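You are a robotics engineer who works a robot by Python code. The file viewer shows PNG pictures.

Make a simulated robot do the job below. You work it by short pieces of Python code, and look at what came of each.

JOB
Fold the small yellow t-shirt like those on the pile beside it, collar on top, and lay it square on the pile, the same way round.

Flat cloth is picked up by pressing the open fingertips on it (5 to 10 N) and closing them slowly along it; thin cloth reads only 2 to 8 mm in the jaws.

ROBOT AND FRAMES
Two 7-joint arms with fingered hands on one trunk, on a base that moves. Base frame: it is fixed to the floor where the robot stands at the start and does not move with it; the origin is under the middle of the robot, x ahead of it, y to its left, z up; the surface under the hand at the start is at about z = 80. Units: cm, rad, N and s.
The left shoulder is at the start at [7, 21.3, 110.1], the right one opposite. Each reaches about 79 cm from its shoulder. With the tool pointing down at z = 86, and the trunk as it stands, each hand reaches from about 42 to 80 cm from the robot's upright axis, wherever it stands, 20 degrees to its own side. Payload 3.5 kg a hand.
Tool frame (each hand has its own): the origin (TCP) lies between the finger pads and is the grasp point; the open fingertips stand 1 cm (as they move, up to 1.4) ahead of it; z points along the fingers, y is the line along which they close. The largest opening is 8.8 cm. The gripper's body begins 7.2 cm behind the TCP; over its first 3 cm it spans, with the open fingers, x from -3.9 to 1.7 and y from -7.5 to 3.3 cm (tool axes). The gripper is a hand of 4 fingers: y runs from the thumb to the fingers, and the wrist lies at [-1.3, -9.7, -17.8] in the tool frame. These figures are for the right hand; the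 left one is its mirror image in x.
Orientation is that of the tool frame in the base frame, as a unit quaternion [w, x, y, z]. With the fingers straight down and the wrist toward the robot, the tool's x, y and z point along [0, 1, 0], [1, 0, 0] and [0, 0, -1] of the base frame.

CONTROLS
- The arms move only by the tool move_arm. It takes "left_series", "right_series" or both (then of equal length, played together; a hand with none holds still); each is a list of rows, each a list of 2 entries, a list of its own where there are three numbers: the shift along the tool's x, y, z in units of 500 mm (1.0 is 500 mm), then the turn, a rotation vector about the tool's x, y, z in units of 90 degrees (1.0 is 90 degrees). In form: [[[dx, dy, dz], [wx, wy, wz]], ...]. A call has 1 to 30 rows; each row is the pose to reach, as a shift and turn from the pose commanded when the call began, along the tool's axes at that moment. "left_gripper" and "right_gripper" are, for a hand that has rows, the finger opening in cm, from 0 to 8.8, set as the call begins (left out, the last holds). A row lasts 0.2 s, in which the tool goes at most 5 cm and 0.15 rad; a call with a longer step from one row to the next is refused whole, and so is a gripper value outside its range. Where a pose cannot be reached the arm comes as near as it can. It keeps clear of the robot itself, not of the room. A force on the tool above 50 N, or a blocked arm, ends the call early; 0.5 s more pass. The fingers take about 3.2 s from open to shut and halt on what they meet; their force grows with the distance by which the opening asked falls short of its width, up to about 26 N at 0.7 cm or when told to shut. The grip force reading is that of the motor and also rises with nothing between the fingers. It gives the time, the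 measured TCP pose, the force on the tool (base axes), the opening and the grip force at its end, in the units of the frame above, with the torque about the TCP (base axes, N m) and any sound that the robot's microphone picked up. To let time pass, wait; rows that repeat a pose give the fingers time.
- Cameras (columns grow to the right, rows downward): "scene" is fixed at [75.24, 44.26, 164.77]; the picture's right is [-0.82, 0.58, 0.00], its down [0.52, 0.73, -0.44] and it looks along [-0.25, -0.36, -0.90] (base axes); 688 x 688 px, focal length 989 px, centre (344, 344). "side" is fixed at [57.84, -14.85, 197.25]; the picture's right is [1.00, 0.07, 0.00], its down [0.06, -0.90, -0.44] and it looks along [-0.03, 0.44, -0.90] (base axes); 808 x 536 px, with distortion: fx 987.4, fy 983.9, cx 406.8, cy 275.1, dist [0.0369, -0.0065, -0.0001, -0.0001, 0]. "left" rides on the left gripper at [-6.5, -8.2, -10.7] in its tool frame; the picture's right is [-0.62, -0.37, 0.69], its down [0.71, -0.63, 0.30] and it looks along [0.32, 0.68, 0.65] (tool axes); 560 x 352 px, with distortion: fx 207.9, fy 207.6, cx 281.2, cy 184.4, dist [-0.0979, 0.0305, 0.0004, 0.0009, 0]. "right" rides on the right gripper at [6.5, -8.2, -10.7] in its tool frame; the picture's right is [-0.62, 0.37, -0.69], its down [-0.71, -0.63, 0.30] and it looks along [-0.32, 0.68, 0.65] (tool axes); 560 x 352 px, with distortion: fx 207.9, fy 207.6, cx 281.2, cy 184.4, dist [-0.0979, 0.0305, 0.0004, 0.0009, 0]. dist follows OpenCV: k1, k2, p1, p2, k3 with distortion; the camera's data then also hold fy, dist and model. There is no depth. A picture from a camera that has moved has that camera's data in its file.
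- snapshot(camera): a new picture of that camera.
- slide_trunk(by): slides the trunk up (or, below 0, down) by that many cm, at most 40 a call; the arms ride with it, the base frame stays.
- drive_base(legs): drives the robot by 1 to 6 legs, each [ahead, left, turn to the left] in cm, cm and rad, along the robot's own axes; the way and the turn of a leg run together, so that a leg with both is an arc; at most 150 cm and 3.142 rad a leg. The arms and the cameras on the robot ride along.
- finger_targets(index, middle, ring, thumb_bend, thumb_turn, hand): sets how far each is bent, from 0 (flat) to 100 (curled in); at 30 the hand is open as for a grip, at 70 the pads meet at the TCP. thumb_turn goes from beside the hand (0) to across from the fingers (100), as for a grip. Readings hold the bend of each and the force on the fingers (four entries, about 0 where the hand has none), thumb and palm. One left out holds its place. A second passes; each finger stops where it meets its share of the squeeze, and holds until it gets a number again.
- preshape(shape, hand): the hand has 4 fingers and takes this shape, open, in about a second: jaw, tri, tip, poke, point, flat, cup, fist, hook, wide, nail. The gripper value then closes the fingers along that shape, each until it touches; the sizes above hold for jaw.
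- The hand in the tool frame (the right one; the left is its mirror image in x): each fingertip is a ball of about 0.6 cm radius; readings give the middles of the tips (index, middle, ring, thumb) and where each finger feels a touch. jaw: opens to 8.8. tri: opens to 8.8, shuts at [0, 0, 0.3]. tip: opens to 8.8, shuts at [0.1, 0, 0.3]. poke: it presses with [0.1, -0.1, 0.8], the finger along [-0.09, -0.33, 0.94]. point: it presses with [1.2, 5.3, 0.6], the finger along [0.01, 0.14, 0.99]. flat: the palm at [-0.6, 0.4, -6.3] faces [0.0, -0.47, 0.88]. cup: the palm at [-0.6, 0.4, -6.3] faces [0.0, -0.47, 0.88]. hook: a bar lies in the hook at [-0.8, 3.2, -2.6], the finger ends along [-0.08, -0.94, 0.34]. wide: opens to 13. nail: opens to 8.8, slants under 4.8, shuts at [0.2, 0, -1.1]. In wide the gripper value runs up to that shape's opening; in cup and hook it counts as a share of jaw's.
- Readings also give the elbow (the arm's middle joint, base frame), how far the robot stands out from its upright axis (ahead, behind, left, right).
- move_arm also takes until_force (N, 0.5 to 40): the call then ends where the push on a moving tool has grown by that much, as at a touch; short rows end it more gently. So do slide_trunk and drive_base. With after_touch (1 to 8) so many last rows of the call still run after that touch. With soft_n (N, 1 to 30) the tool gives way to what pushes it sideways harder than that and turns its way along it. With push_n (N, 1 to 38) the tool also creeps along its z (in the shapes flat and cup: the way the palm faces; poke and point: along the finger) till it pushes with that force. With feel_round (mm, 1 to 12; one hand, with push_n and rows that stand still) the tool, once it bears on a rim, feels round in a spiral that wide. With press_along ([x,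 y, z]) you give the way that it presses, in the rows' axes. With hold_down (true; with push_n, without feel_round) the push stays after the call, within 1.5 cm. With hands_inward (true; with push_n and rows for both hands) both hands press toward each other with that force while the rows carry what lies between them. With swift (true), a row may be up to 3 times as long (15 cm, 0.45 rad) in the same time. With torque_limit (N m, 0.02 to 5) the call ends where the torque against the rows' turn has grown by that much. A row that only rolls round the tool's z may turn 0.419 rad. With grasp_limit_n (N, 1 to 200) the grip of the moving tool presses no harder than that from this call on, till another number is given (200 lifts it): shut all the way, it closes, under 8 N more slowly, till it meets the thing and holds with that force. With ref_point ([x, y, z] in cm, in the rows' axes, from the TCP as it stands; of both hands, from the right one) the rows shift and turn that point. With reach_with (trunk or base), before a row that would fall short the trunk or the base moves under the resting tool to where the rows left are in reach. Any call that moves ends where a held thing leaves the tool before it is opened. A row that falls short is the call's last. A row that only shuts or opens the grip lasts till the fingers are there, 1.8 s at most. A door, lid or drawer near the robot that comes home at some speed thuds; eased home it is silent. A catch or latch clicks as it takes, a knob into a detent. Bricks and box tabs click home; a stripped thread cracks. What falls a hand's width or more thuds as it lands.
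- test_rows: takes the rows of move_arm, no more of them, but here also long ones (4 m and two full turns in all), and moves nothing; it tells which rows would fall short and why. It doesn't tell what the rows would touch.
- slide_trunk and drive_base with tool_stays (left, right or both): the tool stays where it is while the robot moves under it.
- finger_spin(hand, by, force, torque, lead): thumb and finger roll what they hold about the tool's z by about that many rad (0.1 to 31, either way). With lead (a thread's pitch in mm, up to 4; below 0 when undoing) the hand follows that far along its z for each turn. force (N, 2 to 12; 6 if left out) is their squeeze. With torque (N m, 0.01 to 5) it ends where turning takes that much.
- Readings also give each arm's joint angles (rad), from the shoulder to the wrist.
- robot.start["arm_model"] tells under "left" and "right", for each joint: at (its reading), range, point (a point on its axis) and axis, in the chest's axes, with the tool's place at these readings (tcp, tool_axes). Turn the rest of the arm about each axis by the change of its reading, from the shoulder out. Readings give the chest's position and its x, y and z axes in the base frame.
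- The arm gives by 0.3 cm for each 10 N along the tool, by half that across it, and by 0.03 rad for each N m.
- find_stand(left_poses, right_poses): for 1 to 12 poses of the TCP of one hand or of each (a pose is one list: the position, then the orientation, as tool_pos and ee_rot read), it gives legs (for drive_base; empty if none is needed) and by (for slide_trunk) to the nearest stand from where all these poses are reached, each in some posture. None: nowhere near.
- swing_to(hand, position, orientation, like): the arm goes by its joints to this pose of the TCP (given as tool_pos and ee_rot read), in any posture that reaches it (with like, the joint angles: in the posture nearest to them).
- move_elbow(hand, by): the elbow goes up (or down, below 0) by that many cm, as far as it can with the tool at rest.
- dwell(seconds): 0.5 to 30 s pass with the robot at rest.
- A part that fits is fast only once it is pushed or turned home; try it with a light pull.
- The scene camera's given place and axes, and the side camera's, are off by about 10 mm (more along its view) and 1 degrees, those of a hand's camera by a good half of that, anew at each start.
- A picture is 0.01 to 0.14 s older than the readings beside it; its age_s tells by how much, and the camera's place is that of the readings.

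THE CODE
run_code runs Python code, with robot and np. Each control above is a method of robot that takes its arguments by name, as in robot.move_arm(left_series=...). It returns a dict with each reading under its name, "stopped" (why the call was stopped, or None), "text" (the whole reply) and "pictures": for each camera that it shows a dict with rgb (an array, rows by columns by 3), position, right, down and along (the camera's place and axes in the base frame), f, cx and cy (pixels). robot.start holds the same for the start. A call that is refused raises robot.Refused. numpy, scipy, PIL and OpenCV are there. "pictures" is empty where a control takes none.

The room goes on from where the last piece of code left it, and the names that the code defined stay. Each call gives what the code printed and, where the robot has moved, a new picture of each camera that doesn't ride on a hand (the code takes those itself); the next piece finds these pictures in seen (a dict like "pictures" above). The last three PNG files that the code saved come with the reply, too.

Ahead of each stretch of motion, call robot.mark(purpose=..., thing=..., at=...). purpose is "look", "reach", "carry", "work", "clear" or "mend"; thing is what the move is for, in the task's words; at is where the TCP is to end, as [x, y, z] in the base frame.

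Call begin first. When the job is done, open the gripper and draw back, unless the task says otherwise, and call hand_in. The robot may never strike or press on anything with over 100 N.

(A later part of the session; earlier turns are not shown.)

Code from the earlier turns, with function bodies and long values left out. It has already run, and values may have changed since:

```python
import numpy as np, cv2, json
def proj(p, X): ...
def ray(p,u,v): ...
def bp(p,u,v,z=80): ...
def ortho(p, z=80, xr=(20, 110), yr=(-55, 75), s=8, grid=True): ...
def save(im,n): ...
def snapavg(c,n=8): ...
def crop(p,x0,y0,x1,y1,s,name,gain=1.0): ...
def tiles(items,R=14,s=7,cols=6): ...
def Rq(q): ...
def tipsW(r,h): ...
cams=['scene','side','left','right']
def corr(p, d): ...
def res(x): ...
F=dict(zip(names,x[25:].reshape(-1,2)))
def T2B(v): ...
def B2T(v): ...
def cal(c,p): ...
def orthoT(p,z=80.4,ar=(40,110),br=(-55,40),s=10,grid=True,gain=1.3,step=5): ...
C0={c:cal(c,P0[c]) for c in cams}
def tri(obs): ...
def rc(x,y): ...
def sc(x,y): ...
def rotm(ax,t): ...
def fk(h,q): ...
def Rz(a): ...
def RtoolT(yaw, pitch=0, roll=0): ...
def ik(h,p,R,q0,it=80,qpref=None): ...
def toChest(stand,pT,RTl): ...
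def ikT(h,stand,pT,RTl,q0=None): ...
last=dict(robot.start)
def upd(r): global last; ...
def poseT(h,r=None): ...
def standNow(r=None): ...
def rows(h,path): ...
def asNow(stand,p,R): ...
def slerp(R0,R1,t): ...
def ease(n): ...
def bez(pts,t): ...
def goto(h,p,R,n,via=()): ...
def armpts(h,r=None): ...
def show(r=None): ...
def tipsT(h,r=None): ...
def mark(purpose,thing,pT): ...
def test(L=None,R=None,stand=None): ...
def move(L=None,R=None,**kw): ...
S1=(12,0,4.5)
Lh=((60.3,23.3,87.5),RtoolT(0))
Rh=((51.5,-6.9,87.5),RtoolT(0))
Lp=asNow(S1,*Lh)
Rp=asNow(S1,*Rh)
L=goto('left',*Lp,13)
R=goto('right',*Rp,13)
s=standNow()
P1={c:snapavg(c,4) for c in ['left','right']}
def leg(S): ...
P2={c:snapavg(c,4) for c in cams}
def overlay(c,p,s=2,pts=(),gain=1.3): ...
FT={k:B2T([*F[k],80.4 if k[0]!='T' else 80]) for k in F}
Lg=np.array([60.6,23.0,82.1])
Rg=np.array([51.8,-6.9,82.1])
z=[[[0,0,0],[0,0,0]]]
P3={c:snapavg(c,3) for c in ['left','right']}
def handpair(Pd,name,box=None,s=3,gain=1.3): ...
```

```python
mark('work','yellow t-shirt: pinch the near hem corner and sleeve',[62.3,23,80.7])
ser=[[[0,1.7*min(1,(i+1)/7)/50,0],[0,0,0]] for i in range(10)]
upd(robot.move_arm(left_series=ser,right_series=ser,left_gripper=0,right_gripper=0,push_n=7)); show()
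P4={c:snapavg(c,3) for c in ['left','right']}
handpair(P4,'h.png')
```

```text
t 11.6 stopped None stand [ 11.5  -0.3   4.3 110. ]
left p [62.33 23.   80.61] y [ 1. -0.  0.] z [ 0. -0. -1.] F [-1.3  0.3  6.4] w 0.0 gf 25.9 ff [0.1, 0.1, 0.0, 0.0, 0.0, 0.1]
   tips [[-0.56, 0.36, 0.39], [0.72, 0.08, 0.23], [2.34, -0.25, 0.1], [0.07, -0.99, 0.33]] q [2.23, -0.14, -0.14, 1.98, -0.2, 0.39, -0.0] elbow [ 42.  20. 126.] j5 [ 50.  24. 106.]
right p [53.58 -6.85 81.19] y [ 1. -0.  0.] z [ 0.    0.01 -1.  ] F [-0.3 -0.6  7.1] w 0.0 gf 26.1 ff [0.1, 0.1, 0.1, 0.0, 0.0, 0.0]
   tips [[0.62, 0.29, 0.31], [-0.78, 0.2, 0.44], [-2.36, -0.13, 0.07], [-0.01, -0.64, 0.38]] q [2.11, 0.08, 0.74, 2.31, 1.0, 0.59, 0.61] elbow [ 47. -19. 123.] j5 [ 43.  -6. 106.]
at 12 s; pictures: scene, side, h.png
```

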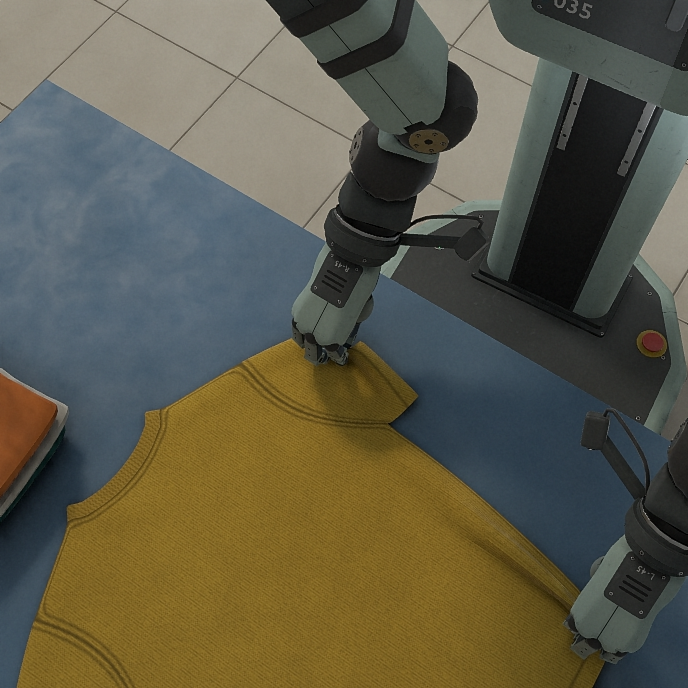

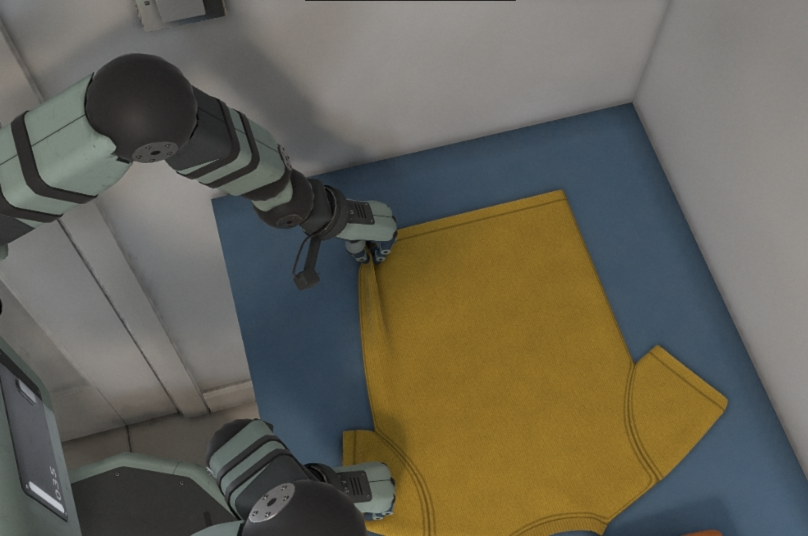

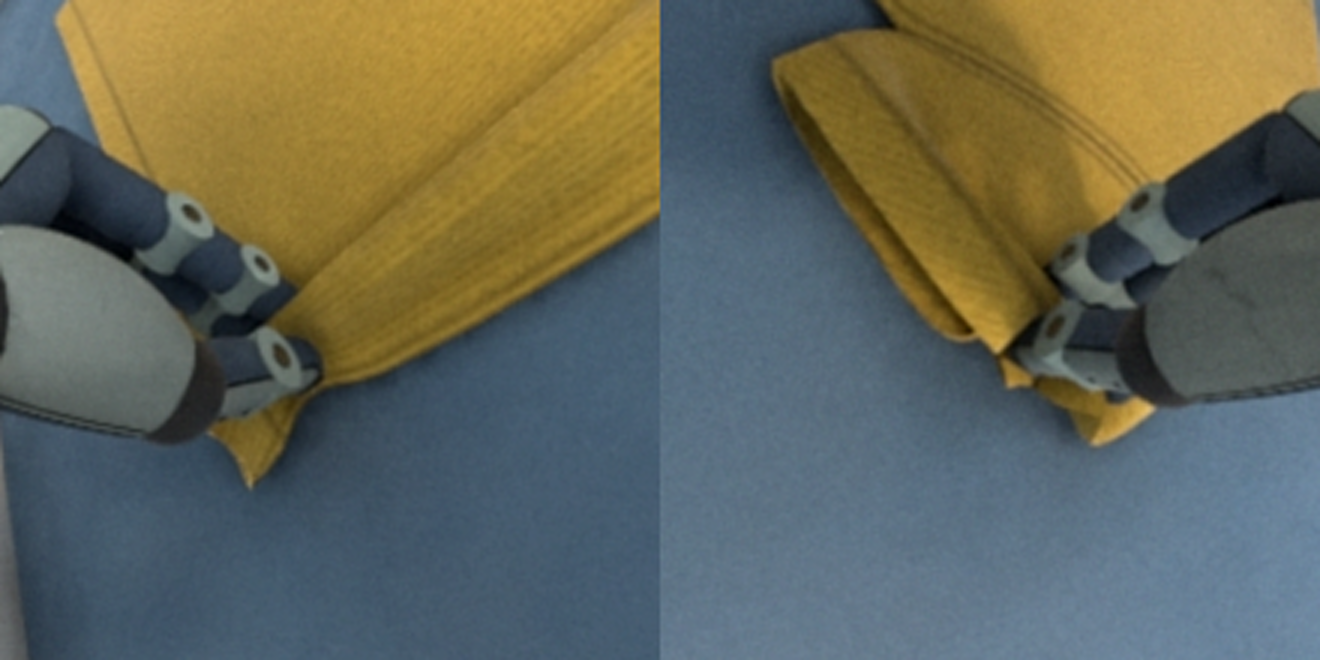

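```python
def ymask(im):
    im=im.astype(float); return (im[...,0]-im[...,2]>35)&(im[...,1]>0.62*im[...,0])&(im[...,2]<0.55*im[...,1])
def edges(p,bs=(),As=(),z=80.4,s=10,ar=(40,110),br=(-55,40)):
    m=ymask(orthoT(p,z=z,s=s,grid=False,gain=1,ar=ar,br=br))
    for b in bs:
        i=np.nonzero(m[:,int(round((br[1]-b)*s))])[0]
        if len(i): print('  b=%.1f: a %.1f..%.1f'%(b,ar[1]-i.max()/s,ar[1]-i.min()/s),end=';')
    if len(bs): print()
    for a in As:
        i=np.nonzero(m[int(round((ar[1]-a)*s))])[0]
        if len(i): print('  a=%.1f: b %.1f..%.1f'%(a,br[1]-i.max()/s,br[1]-i.min()/s),end=';')
    if len(As): print()
sd=cal('side',snapavg('side',2))
edges(C0['side'],bs=(25,15,5,-7),As=(72,88)); edges(sd,bs=(25,15,5,-7),As=(72,88))
```

```text
b=25.0: a 57.9..90.7;  b=15.0: a 57.9..90.7;  b=5.0: a 57.8..90.7;  b=-7.0: a 50.5..99.9;
  a=72.0: b -16.8..26.1;  a=88.0: b -14.6..26.1;
  b=25.0: a 66.6..90.1;  b=15.0: a 59.0..90.1;  b=5.0: a 57.4..90.1;  b=-7.0: a 57.5..99.3;
  a=72.0: b -16.8..26.1;  a=88.0: b -14.2..26.2;
at 12 s; pictures: none, as the robot has not moved
```

```python
def arc(p0,p1,H,y0,y1,ph):
    # y0,y1: (yaw,pitch) at start and end
    p0=np.array(p0,float); p1=np.array(p1,float); out=[]
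    for f in ph:
        u=0.5-0.5*np.cos(f); t=f/np.pi
        p=p0+(p1-p0)*u; p[2]=p0[2]+(p1[2]-p0[2])*t+H*np.sin(f)
        out.append((p,RtoolT(*(np.array(y0,float)+(np.array(y1,float)-y0)*t))))
    return out
L0=poseT('left')[0]; R0=poseT('right')[0]
L1=[67.3,23.0,82.5]; R1=[76.2,-6.85,83.0]
ph=np.radians([4,11,20,30,41,52,63,73,81,86])
mark('work','yellow t-shirt: fold the near side in',L1)
move(arc(L0,L1,3.0,(0,0),(0,-35),ph),arc(R0,R1,10.2,(0,0),(0,-22),ph)); show()
def both(name,gain=1.3,n=3):
    Pd={c:snapavg(c,n) for c in ['left','right']}
    im=np.vstack([Pd['left']['rgb'],Pd['right']['rgb']])
    save(cv2.resize(np.clip(im*gain,0,255).astype(np.uint8),None,fx=1.8,fy=1.8,interpolation=cv2.INTER_CUBIC),name); return Pd
P5=both('h.png')
```

```text
t 14.2 stopped None stand [ 11.5  -0.3   4.3 110. ]
left p [64.61 22.98 84.24] y [ 0.96  0.   -0.29] z [-0.29  0.   -0.96] F [-0.5 -0.6  0.1] w 0.0 gf 26.2 ff [0.0, 0.1, 0.1, 0.1, 0.0, 0.0]
   tips [[-0.56, 0.36, 0.39], [0.95, 0.06, 0.29], [2.34, -0.25, 0.1], [0.07, -0.99, 0.33]] q [2.27, -0.13, -0.14, 1.69, -0.21, -0.23, 0.05] elbow [ 42.  20. 127.] j5 [ 56.  24. 110.]
right p [64.03 -6.89 91.95] y [ 0.98 -0.   -0.18] z [-0.18 -0.01 -0.98] F [ 0.   0.  -0.1] w 0.0 gf 25.8 ff [0.0, 0.0, 0.0, 0.1, 0.1, 0.0]
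   tips [[0.59, 0.43, 0.46], [-0.86, 0.2, 0.31], [-2.36, -0.13, 0.07], [-0.04, -0.62, 0.33]] q [2.31, 0.28, 0.81, 1.85, 0.89, -0.07, -0.01] elbow [ 44. -25. 128.] j5 [ 54.  -8. 117.]
at 14 s; pictures: scene, side, h.png
```

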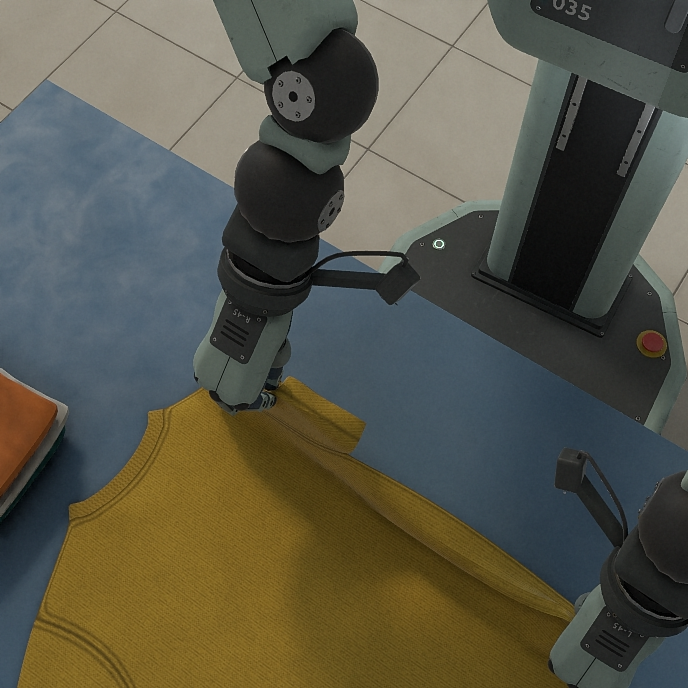

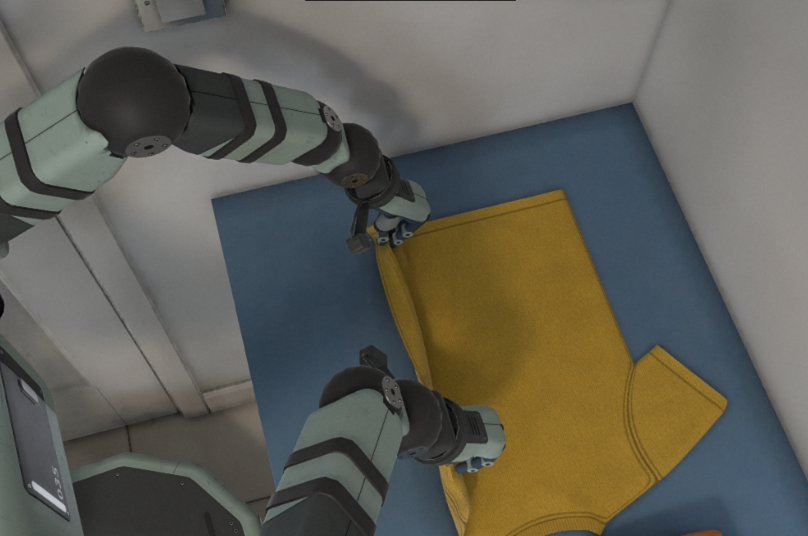

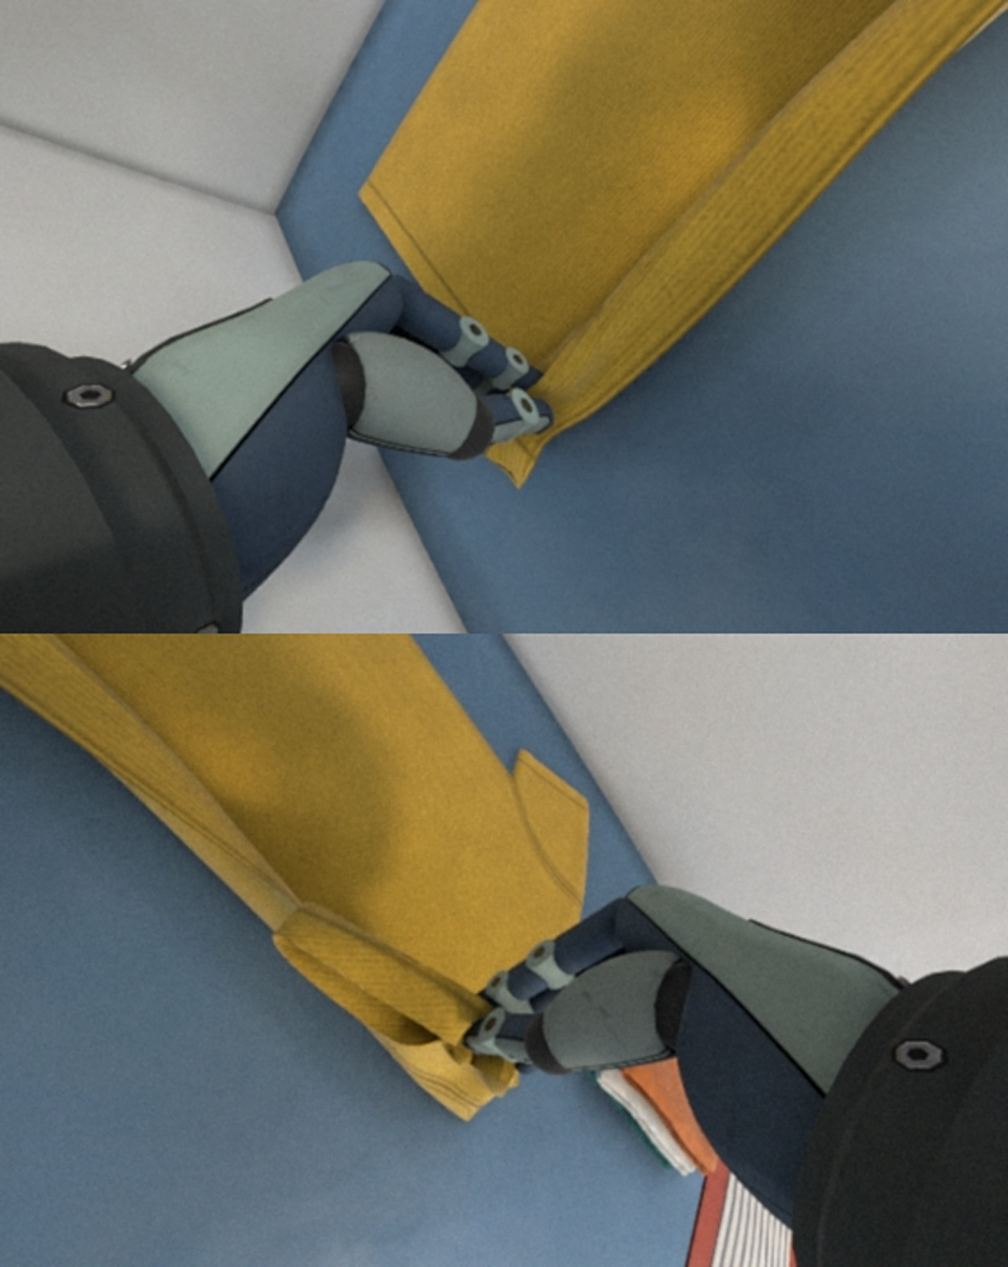

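```python
La=poseT('left')[0]; Ra=poseT('right')[0]
ph=np.radians([91,99,109,120,132,144,156,167,175,180])
Lpth=arc(L0,[67.5,23.0,82.8],2.8,(0,0),(0,-35),ph); Rpth=arc(R0,[76.3,-6.85,83.1],10.2,(0,0),(0,-22),ph)
u=(ph-np.radians(86))/(np.pi-np.radians(86))
Lpth=[(p,RtoolT(0,-16.7-(45-16.7)*t)) for (p,_),t in zip(Lpth,u)]
Rpth=[(p,RtoolT(0,-10.5-(26-10.5)*t)) for (p,_),t in zip(Rpth,u)]
tt=test(Lpth,Rpth)['text'].split('\n')[0]; print(tt)
if tt.startswith('every'):
    move(Lpth,Rpth); show(); P6=both('h.png')
```

```text
every row is in reach
t 17.5 stopped None stand [ 11.5  -0.3   4.3 110.1]
left p [67.51 22.95 82.78] y [ 0.71  0.   -0.7 ] z [-0.7   0.   -0.71] F [-0.8 -1.7  0.2] w 0.0 gf 26.4 ff [0.0, 0.0, 0.1, 0.0, 0.0, 0.0]
   tips [[-0.56, 0.12, 0.38], [1.07, 0.11, 0.38], [2.34, -0.25, 0.1], [0.07, -0.99, 0.33]] q [1.85, -0.04, -0.08, 0.84, -0.2, -1.14, 0.11] elbow [ 47.  23. 116.] j5 [ 67.  25. 106.]
right p [76.21 -6.86 83.06] y [ 0.9  -0.   -0.44] z [-0.44  0.   -0.9 ] F [0.  0.1 0.4] w 0.0 gf 26.2 ff [0.1, 0.0, 0.1, 0.1, 0.0, 0.0]
   tips [[0.59, 0.43, 0.46], [-0.86, 0.2, 0.31], [-2.36, -0.13, 0.07], [-0.04, -0.62, 0.33]] q [1.78, -0.09, 0.48, 0.65, 0.73, -0.79, -0.39] elbow [ 50. -15. 113.] j5 [ 69.  -6. 108.]
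at 18 s; pictures: scene, side, h.png
```

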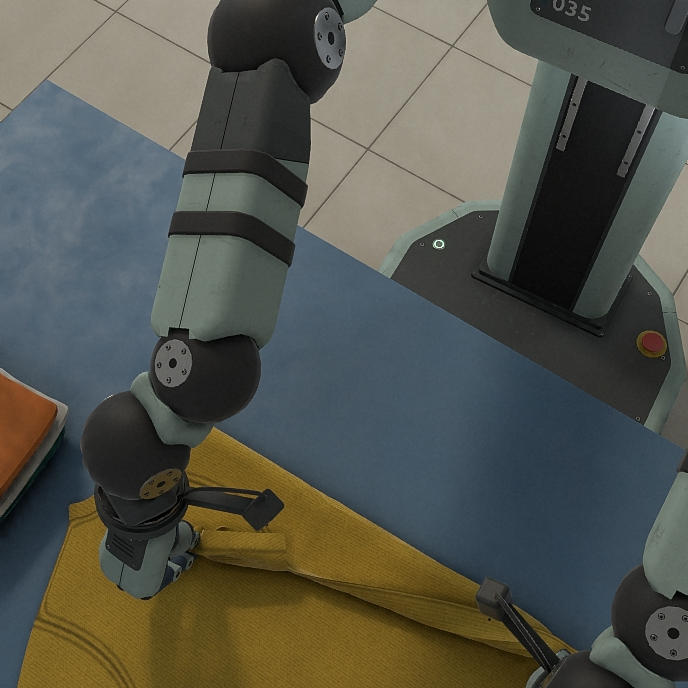

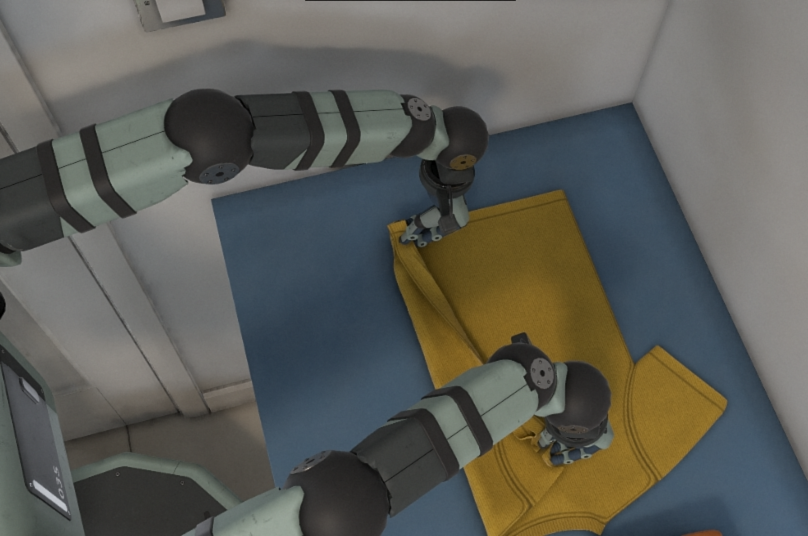

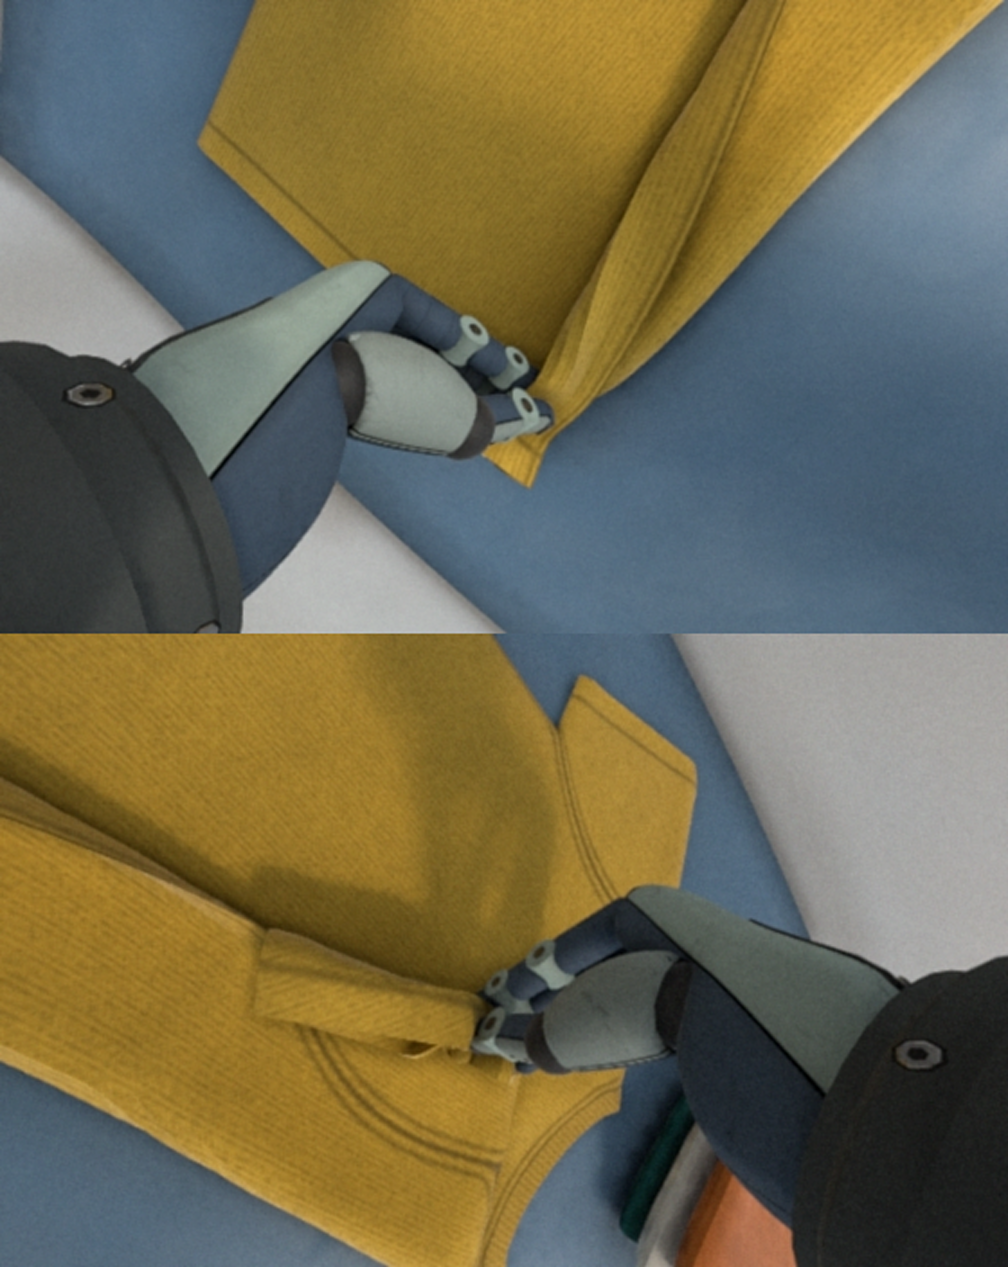

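```python
sd=cal('side',snapavg('side',2)); sn=cal('scene',snapavg('scene',2))
save(orthoT(sd,z=80.8,ar=(50,105),br=(-30,35),s=15),'o1.png'); save(orthoT(sn,z=80.8,ar=(50,105),br=(-30,35),s=15),'o2.png')
edges(sd,bs=(24,20,15,10,5,-12),z=80.8); edges(sn,bs=(20,15,10,5,0,-5,-10,-13),z=80.8)
```

```text
b=24.0: a 65.8..90.0;  b=20.0: a 65.0..90.0;  b=15.0: a 65.2..90.0;  b=10.0: a 65.4..90.0;  b=5.0: a 65.5..90.0;  b=-12.0: a 66.2..92.5;
  b=20.0: a 64.7..70.7;  b=15.0: a 66.2..74.1;  b=10.0: a 65.2..77.5;  b=5.0: a 65.4..80.9;  b=0.0: a 65.6..84.3;  b=-5.0: a 65.8..87.6;  b=-10.0: a 66.0..91.0;  b=-13.0: a 72.1..90.0;
at 18 s; pictures: o1.png, o2.png
```

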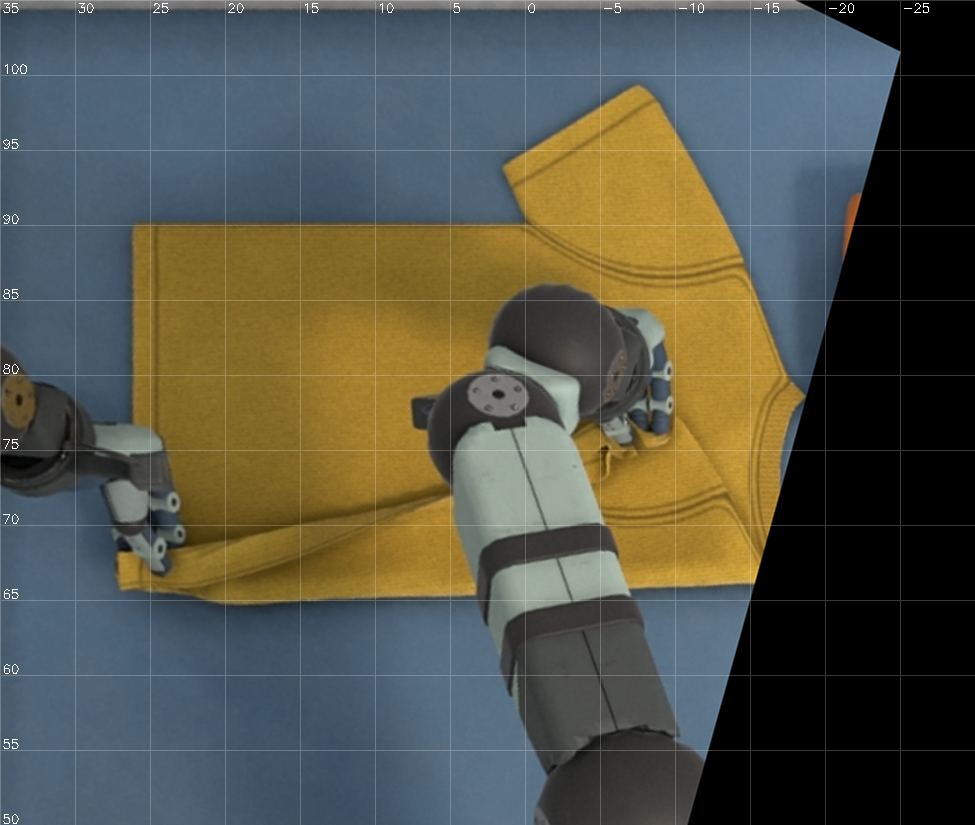

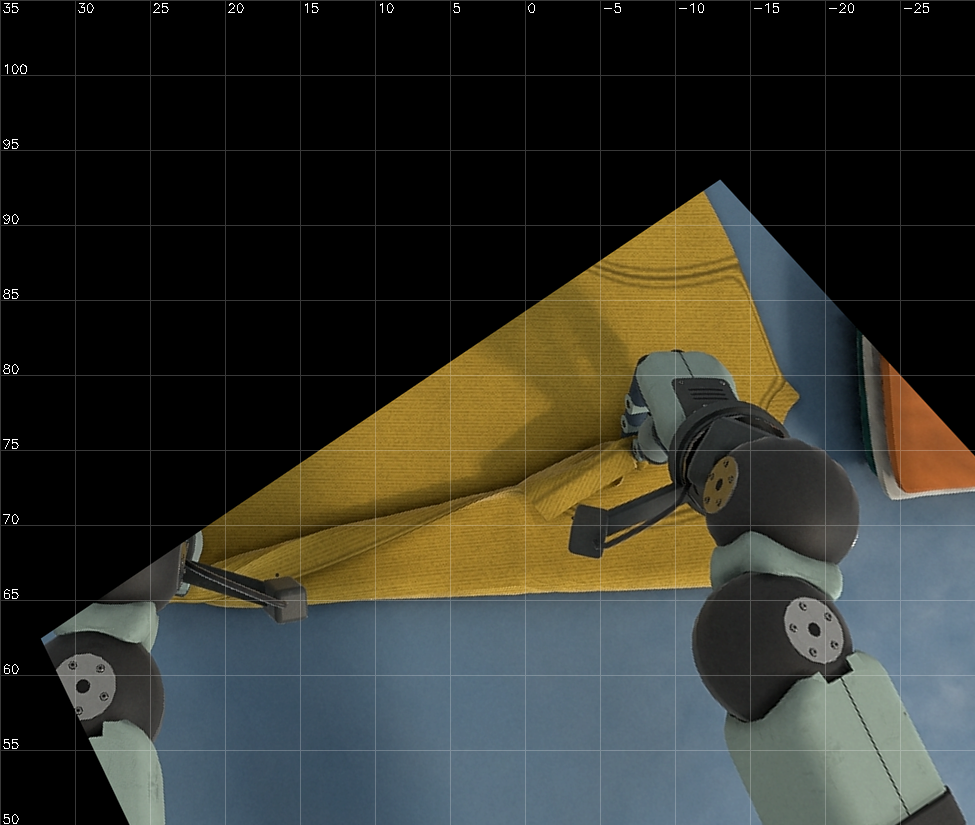

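```python
Rt=[73.7,-6.85,83.1]
mark('work','yellow t-shirt: fold the near side in',Rt)
Rpth=goto('right',Rt,RtoolT(0,-38),7,via=[(75,-6.85,86),(72.5,-6.85,86)])
move(None,Rpth); show()
sd=cal('side',snapavg('side',2)); sn=cal('scene',snapavg('scene',2))
edges(sd,bs=(24,20,15,10,5,-12),z=80.8); edges(sn,bs=(20,15,10,5,0,-5,-10,-13),z=80.8)
P6=both('h.png')
```

```text
t 19.5 stopped None stand [ 11.5  -0.3   4.3 110.1]
left p [67.53 22.93 82.76] y [ 0.71  0.   -0.7 ] z [-0.7  -0.   -0.71] F [-0.8 -1.6 -0.1] w 0.0 gf 27.0 ff [0.1, 0.1, 0.0, 0.0, 0.0, 0.0]
   tips [[-0.56, 0.12, 0.38], [1.07, 0.11, 0.38], [2.34, -0.25, 0.1], [0.07, -0.99, 0.33]] q [1.85, -0.04, -0.08, 0.84, -0.2, -1.14, 0.11] elbow [ 47.  23. 116.] j5 [ 67.  25. 106.]
right p [73.81 -6.84 83.08] y [ 0.79  0.   -0.62] z [-0.62 -0.   -0.79] F [ 0.2 -0.1  0.2] w 0.0 gf 25.9 ff [0.0, 0.1, 0.0, 0.0, 0.0, 0.1]
   tips [[0.59, 0.43, 0.46], [-0.86, 0.2, 0.31], [-2.36, -0.13, 0.07], [-0.04, -0.62, 0.33]] q [1.65, -0.18, 0.2, 0.38, 0.56, -1.24, -0.26] elbow [ 49. -13. 110.] j5 [ 70.  -6. 106.]
  b=24.0: a 65.7..90.0;  b=20.0: a 65.0..90.0;  b=15.0: a 65.1..90.0;  b=10.0: a 65.4..90.0;  b=5.0: a 65.5..89.9;  b=-12.0: a 66.2..92.5;
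  b=20.0: a 64.7..70.7;  b=15.0: a 66.2..74.1;  b=10.0: a 65.2..77.5;  b=5.0: a 65.3..80.9;  b=0.0: a 65.6..84.2;  b=-5.0: a 65.8..87.6;  b=-10.0: a 66.0..91.0;  b=-13.0: a 76.0..89.9;
at 20 s; pictures: scene, side, h.png
```

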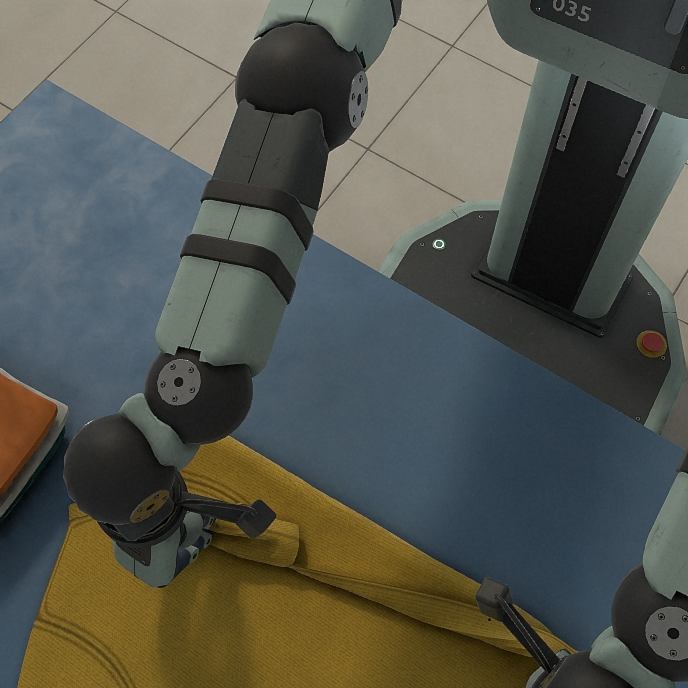

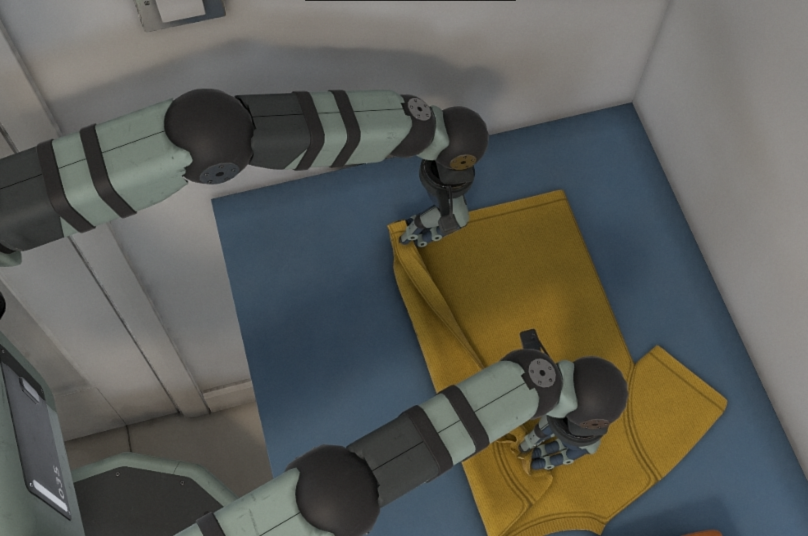

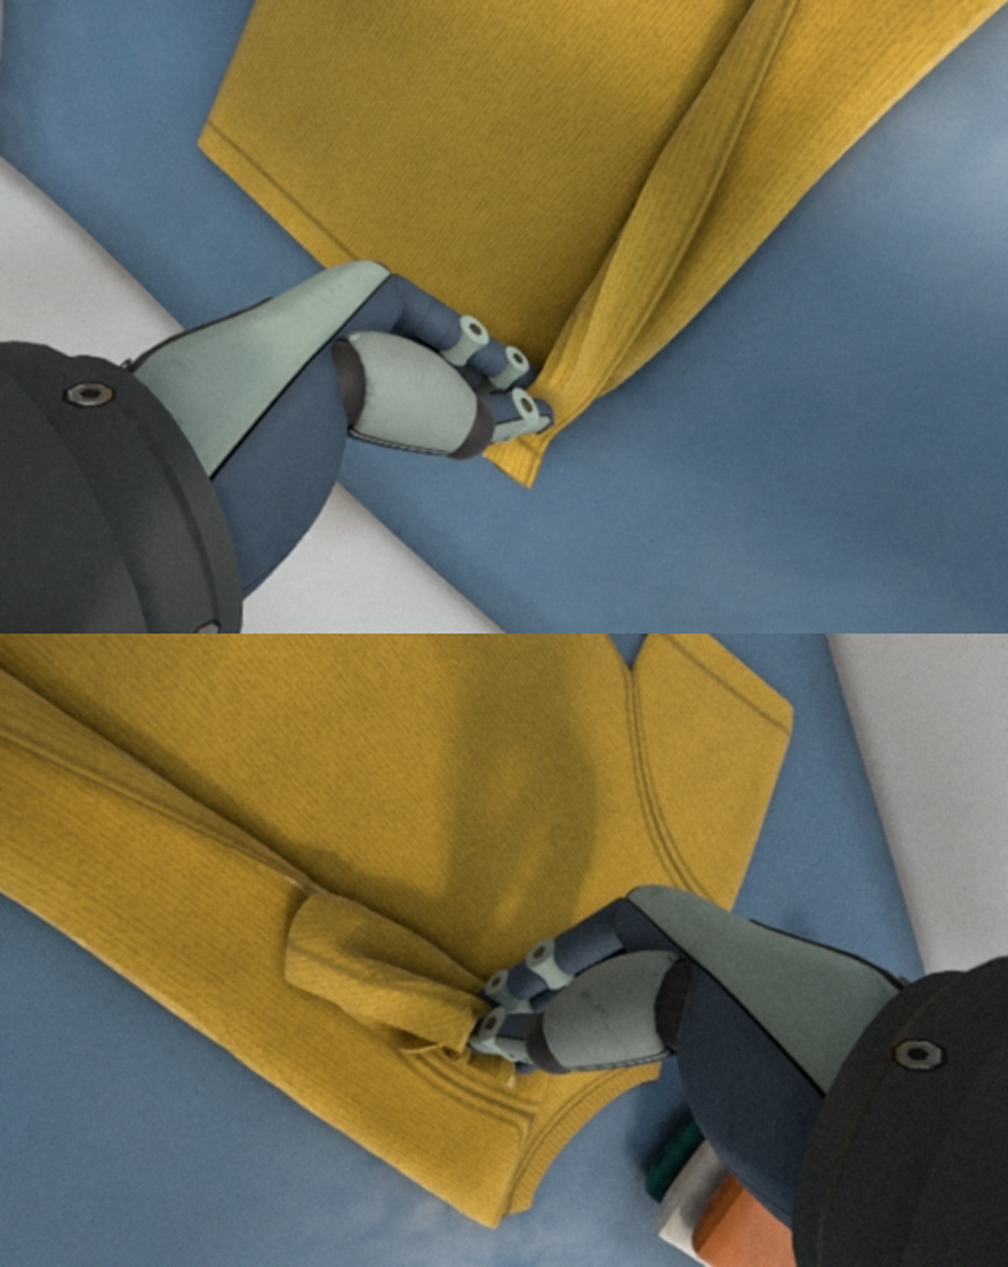

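```python
from scipy.interpolate import CubicSpline
def spl(keys,n,easeit=True):
    # keys: rows of (a,b,z,yaw,pitch[,roll])
    K=np.array(keys,float); d=np.r_[0,np.cumsum(np.maximum(np.linalg.norm(np.diff(K[:,:3],axis=0),axis=1),np.abs(np.diff(K[:,3:],axis=0)).max(1)/4))]
    cs=CubicSpline(d/d[-1],K,bc_type='natural'); t=np.arange(1,n+1)/n
    if easeit: t=0.5*t+0.5*ease(n)
    return [(k[:3],RtoolT(*k[3:])) for k in cs(t)]
up=spl([(73.8,-6.85,83.1,0,-38),(72.3,-6.85,87.5,0,-33),(68.5,-6.85,91.2,0,-28),(64.3,-6.85,92.3,0,-25)],7)
dn=spl([(64.3,-6.85,92.3,0,-25),(69.6,-6.85,89.6,0,-29),(72.6,-6.85,86.2,0,-34),(73.9,-6.85,83.1,0,-37)],8)
mark('mend','yellow t-shirt: lay the near side fold straight',[73.9,-6.85,83.1])
tt=test(None,up+dn)['text'].split('\n')[0]; print(tt)
if tt.startswith('every'):
    move(None,up+dn); show()
    sd=cal('side',snapavg('side',2)); sn=cal('scene',snapavg('scene',2))
    edges(sd,bs=(24,20,15,10,5,-12),z=80.8); edges(sn,bs=(20,15,10,5,0,-5,-10,-13),z=80.8)
    P6=both('h.png')
```

```text
every row is in reach
t 23.3 stopped None stand [ 11.5  -0.3   4.3 110.2]
left p [67.52 22.94 82.77] y [ 0.71  0.   -0.7 ] z [-0.7  -0.   -0.71] F [-0.9 -1.7  0.3] w 0.0 gf 26.5 ff [0.0, 0.0, 0.1, 0.1, 0.0, 0.0]
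   tips [[-0.56, 0.12, 0.38], [1.07, 0.11, 0.38], [2.34, -0.25, 0.1], [0.07, -0.99, 0.33]] q [1.85, -0.04, -0.08, 0.84, -0.2, -1.14, 0.11] elbow [ 47.  23. 115.] j5 [ 67.  25. 106.]
right p [73.91 -6.83 83.14] y [ 0.8 -0.  -0.6] z [-0.6 -0.  -0.8] F [ 0.1 -0.   0. ] w 0.0 gf 26.3 ff [0.1, 0.0, 0.1, 0.1, 0.0, 0.0]
   tips [[0.59, 0.43, 0.46], [-0.86, 0.2, 0.31], [-2.36, -0.13, 0.07], [-0.04, -0.62, 0.33]] q [1.64, -0.19, 0.22, 0.35, 0.66, -1.21, -0.35] elbow [ 49. -13. 109.] j5 [ 70.  -6. 106.]
  b=24.0: a 65.7..90.0;  b=20.0: a 64.8..90.0;  b=15.0: a 64.6..90.0;  b=10.0: a 64.5..90.0;  b=5.0: a 64.5..89.9;  b=-12.0: a 64.9..92.5;
  b=20.0: a 64.7..70.7;  b=15.0: a 66.2..74.1;  b=10.0: a 64.3..77.5;  b=5.0: a 64.3..80.9;  b=0.0: a 64.5..84.2;  b=-5.0: a 64.6..87.6;  b=-10.0: a 65.7..91.0;  b=-13.0: a 74.4..90.0;
at 24 s; pictures: scene, side, h.png
```

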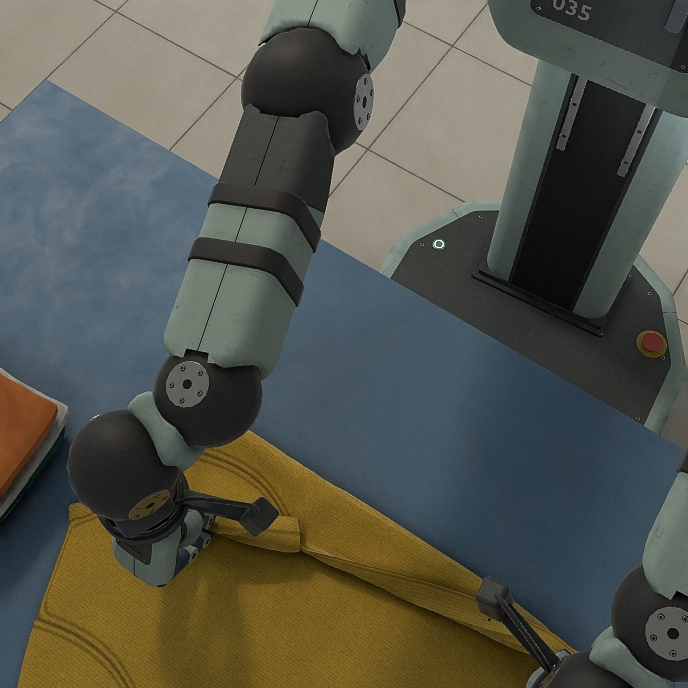

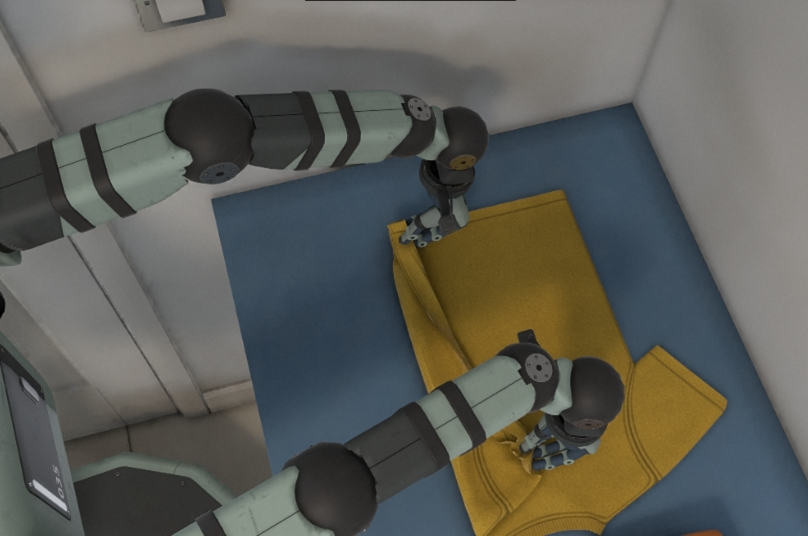

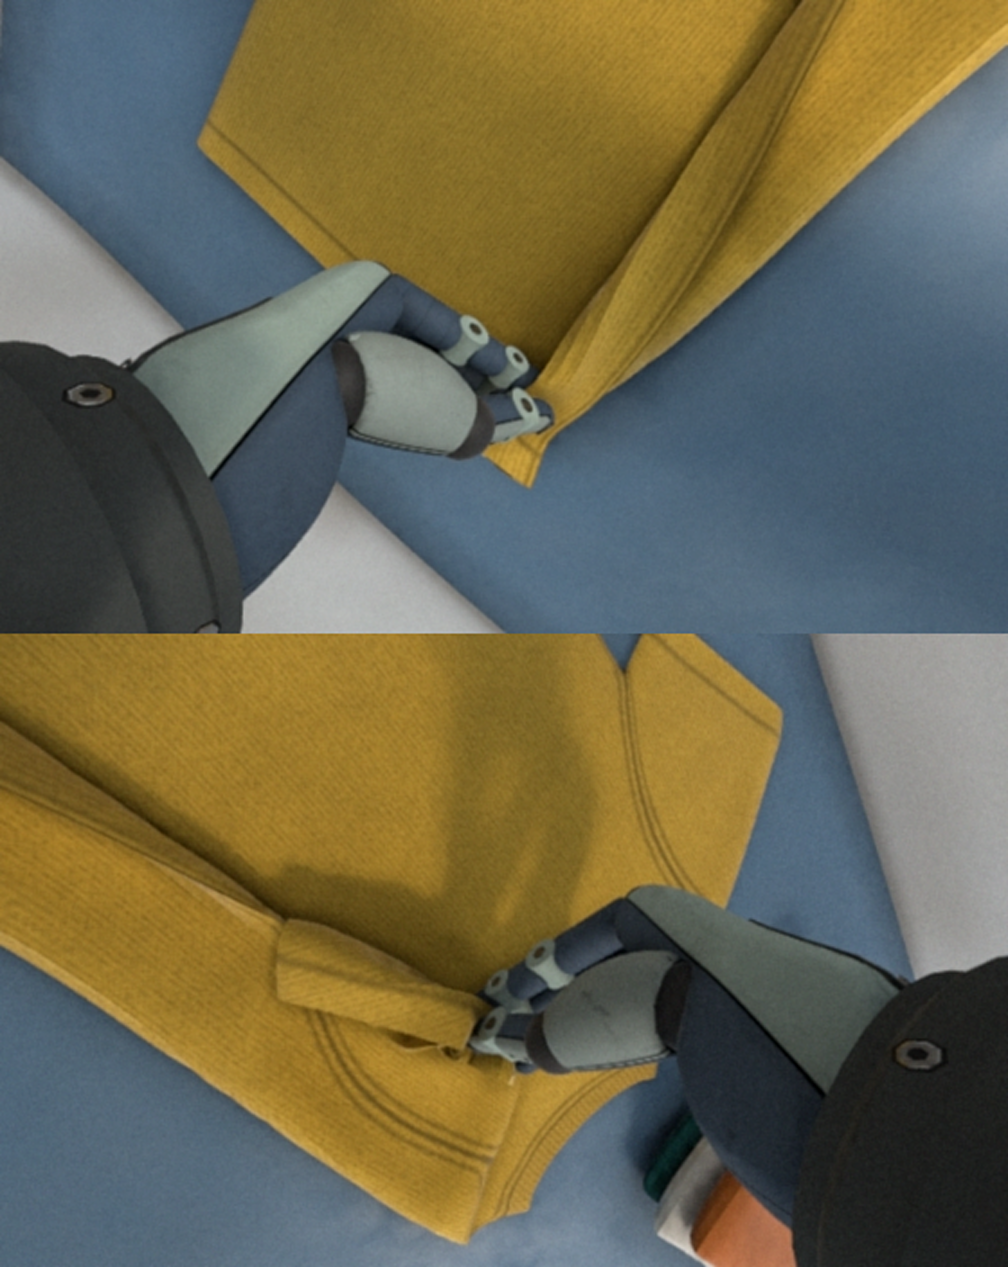

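```python
mark('clear','yellow t-shirt: let go of the near side',[68,23,84])
ser=[[[0,-1.2*min(1,(i+1)/6)/50,-0.6*min(1,(i+1)/6)/50],[0,0,0]] for i in range(7)]
upd(robot.move_arm(left_series=ser,right_series=ser,left_gripper=4.0,right_gripper=4.0)); show()
P7=both('h.png')
```

```text
t 25.4 stopped None stand [ 11.5  -0.3   4.3 110.1]
left p [67.1  22.98 83.98] y [ 0.71  0.   -0.7 ] z [-0.7  -0.   -0.71] F [-0.9 -1.7  0. ] w 4.03 gf 0.1 ff [0.0, 0.1, 0.1, 0.0, 0.0, 0.0]
   tips [[-0.57, 2.65, 0.28], [0.93, 2.61, 0.34], [2.32, 2.69, -0.02], [-0.08, -2.76, 0.32]] q [1.9, -0.05, -0.09, 0.9, -0.21, -1.13, 0.11] elbow [ 46.  23. 117.] j5 [ 66.  25. 108.]
right p [73.27 -6.84 84.27] y [ 0.8 -0.  -0.6] z [-0.6 -0.  -0.8] F [ 0.1 -0.1  0. ] w 4.1 gf 0.1 ff [0.1, 0.0, 0.0, 0.0, 0.1, 0.0]
   tips [[0.58, 2.55, 0.32], [-0.89, 2.6, 0.24], [-2.24, 2.7, 0.12], [-0.01, -2.71, 0.32]] q [1.68, -0.18, 0.31, 0.39, 0.82, -1.17, -0.48] elbow [ 49. -12. 110.] j5 [ 70.  -5. 107.]
at 25 s; pictures: scene, side, h.png
```

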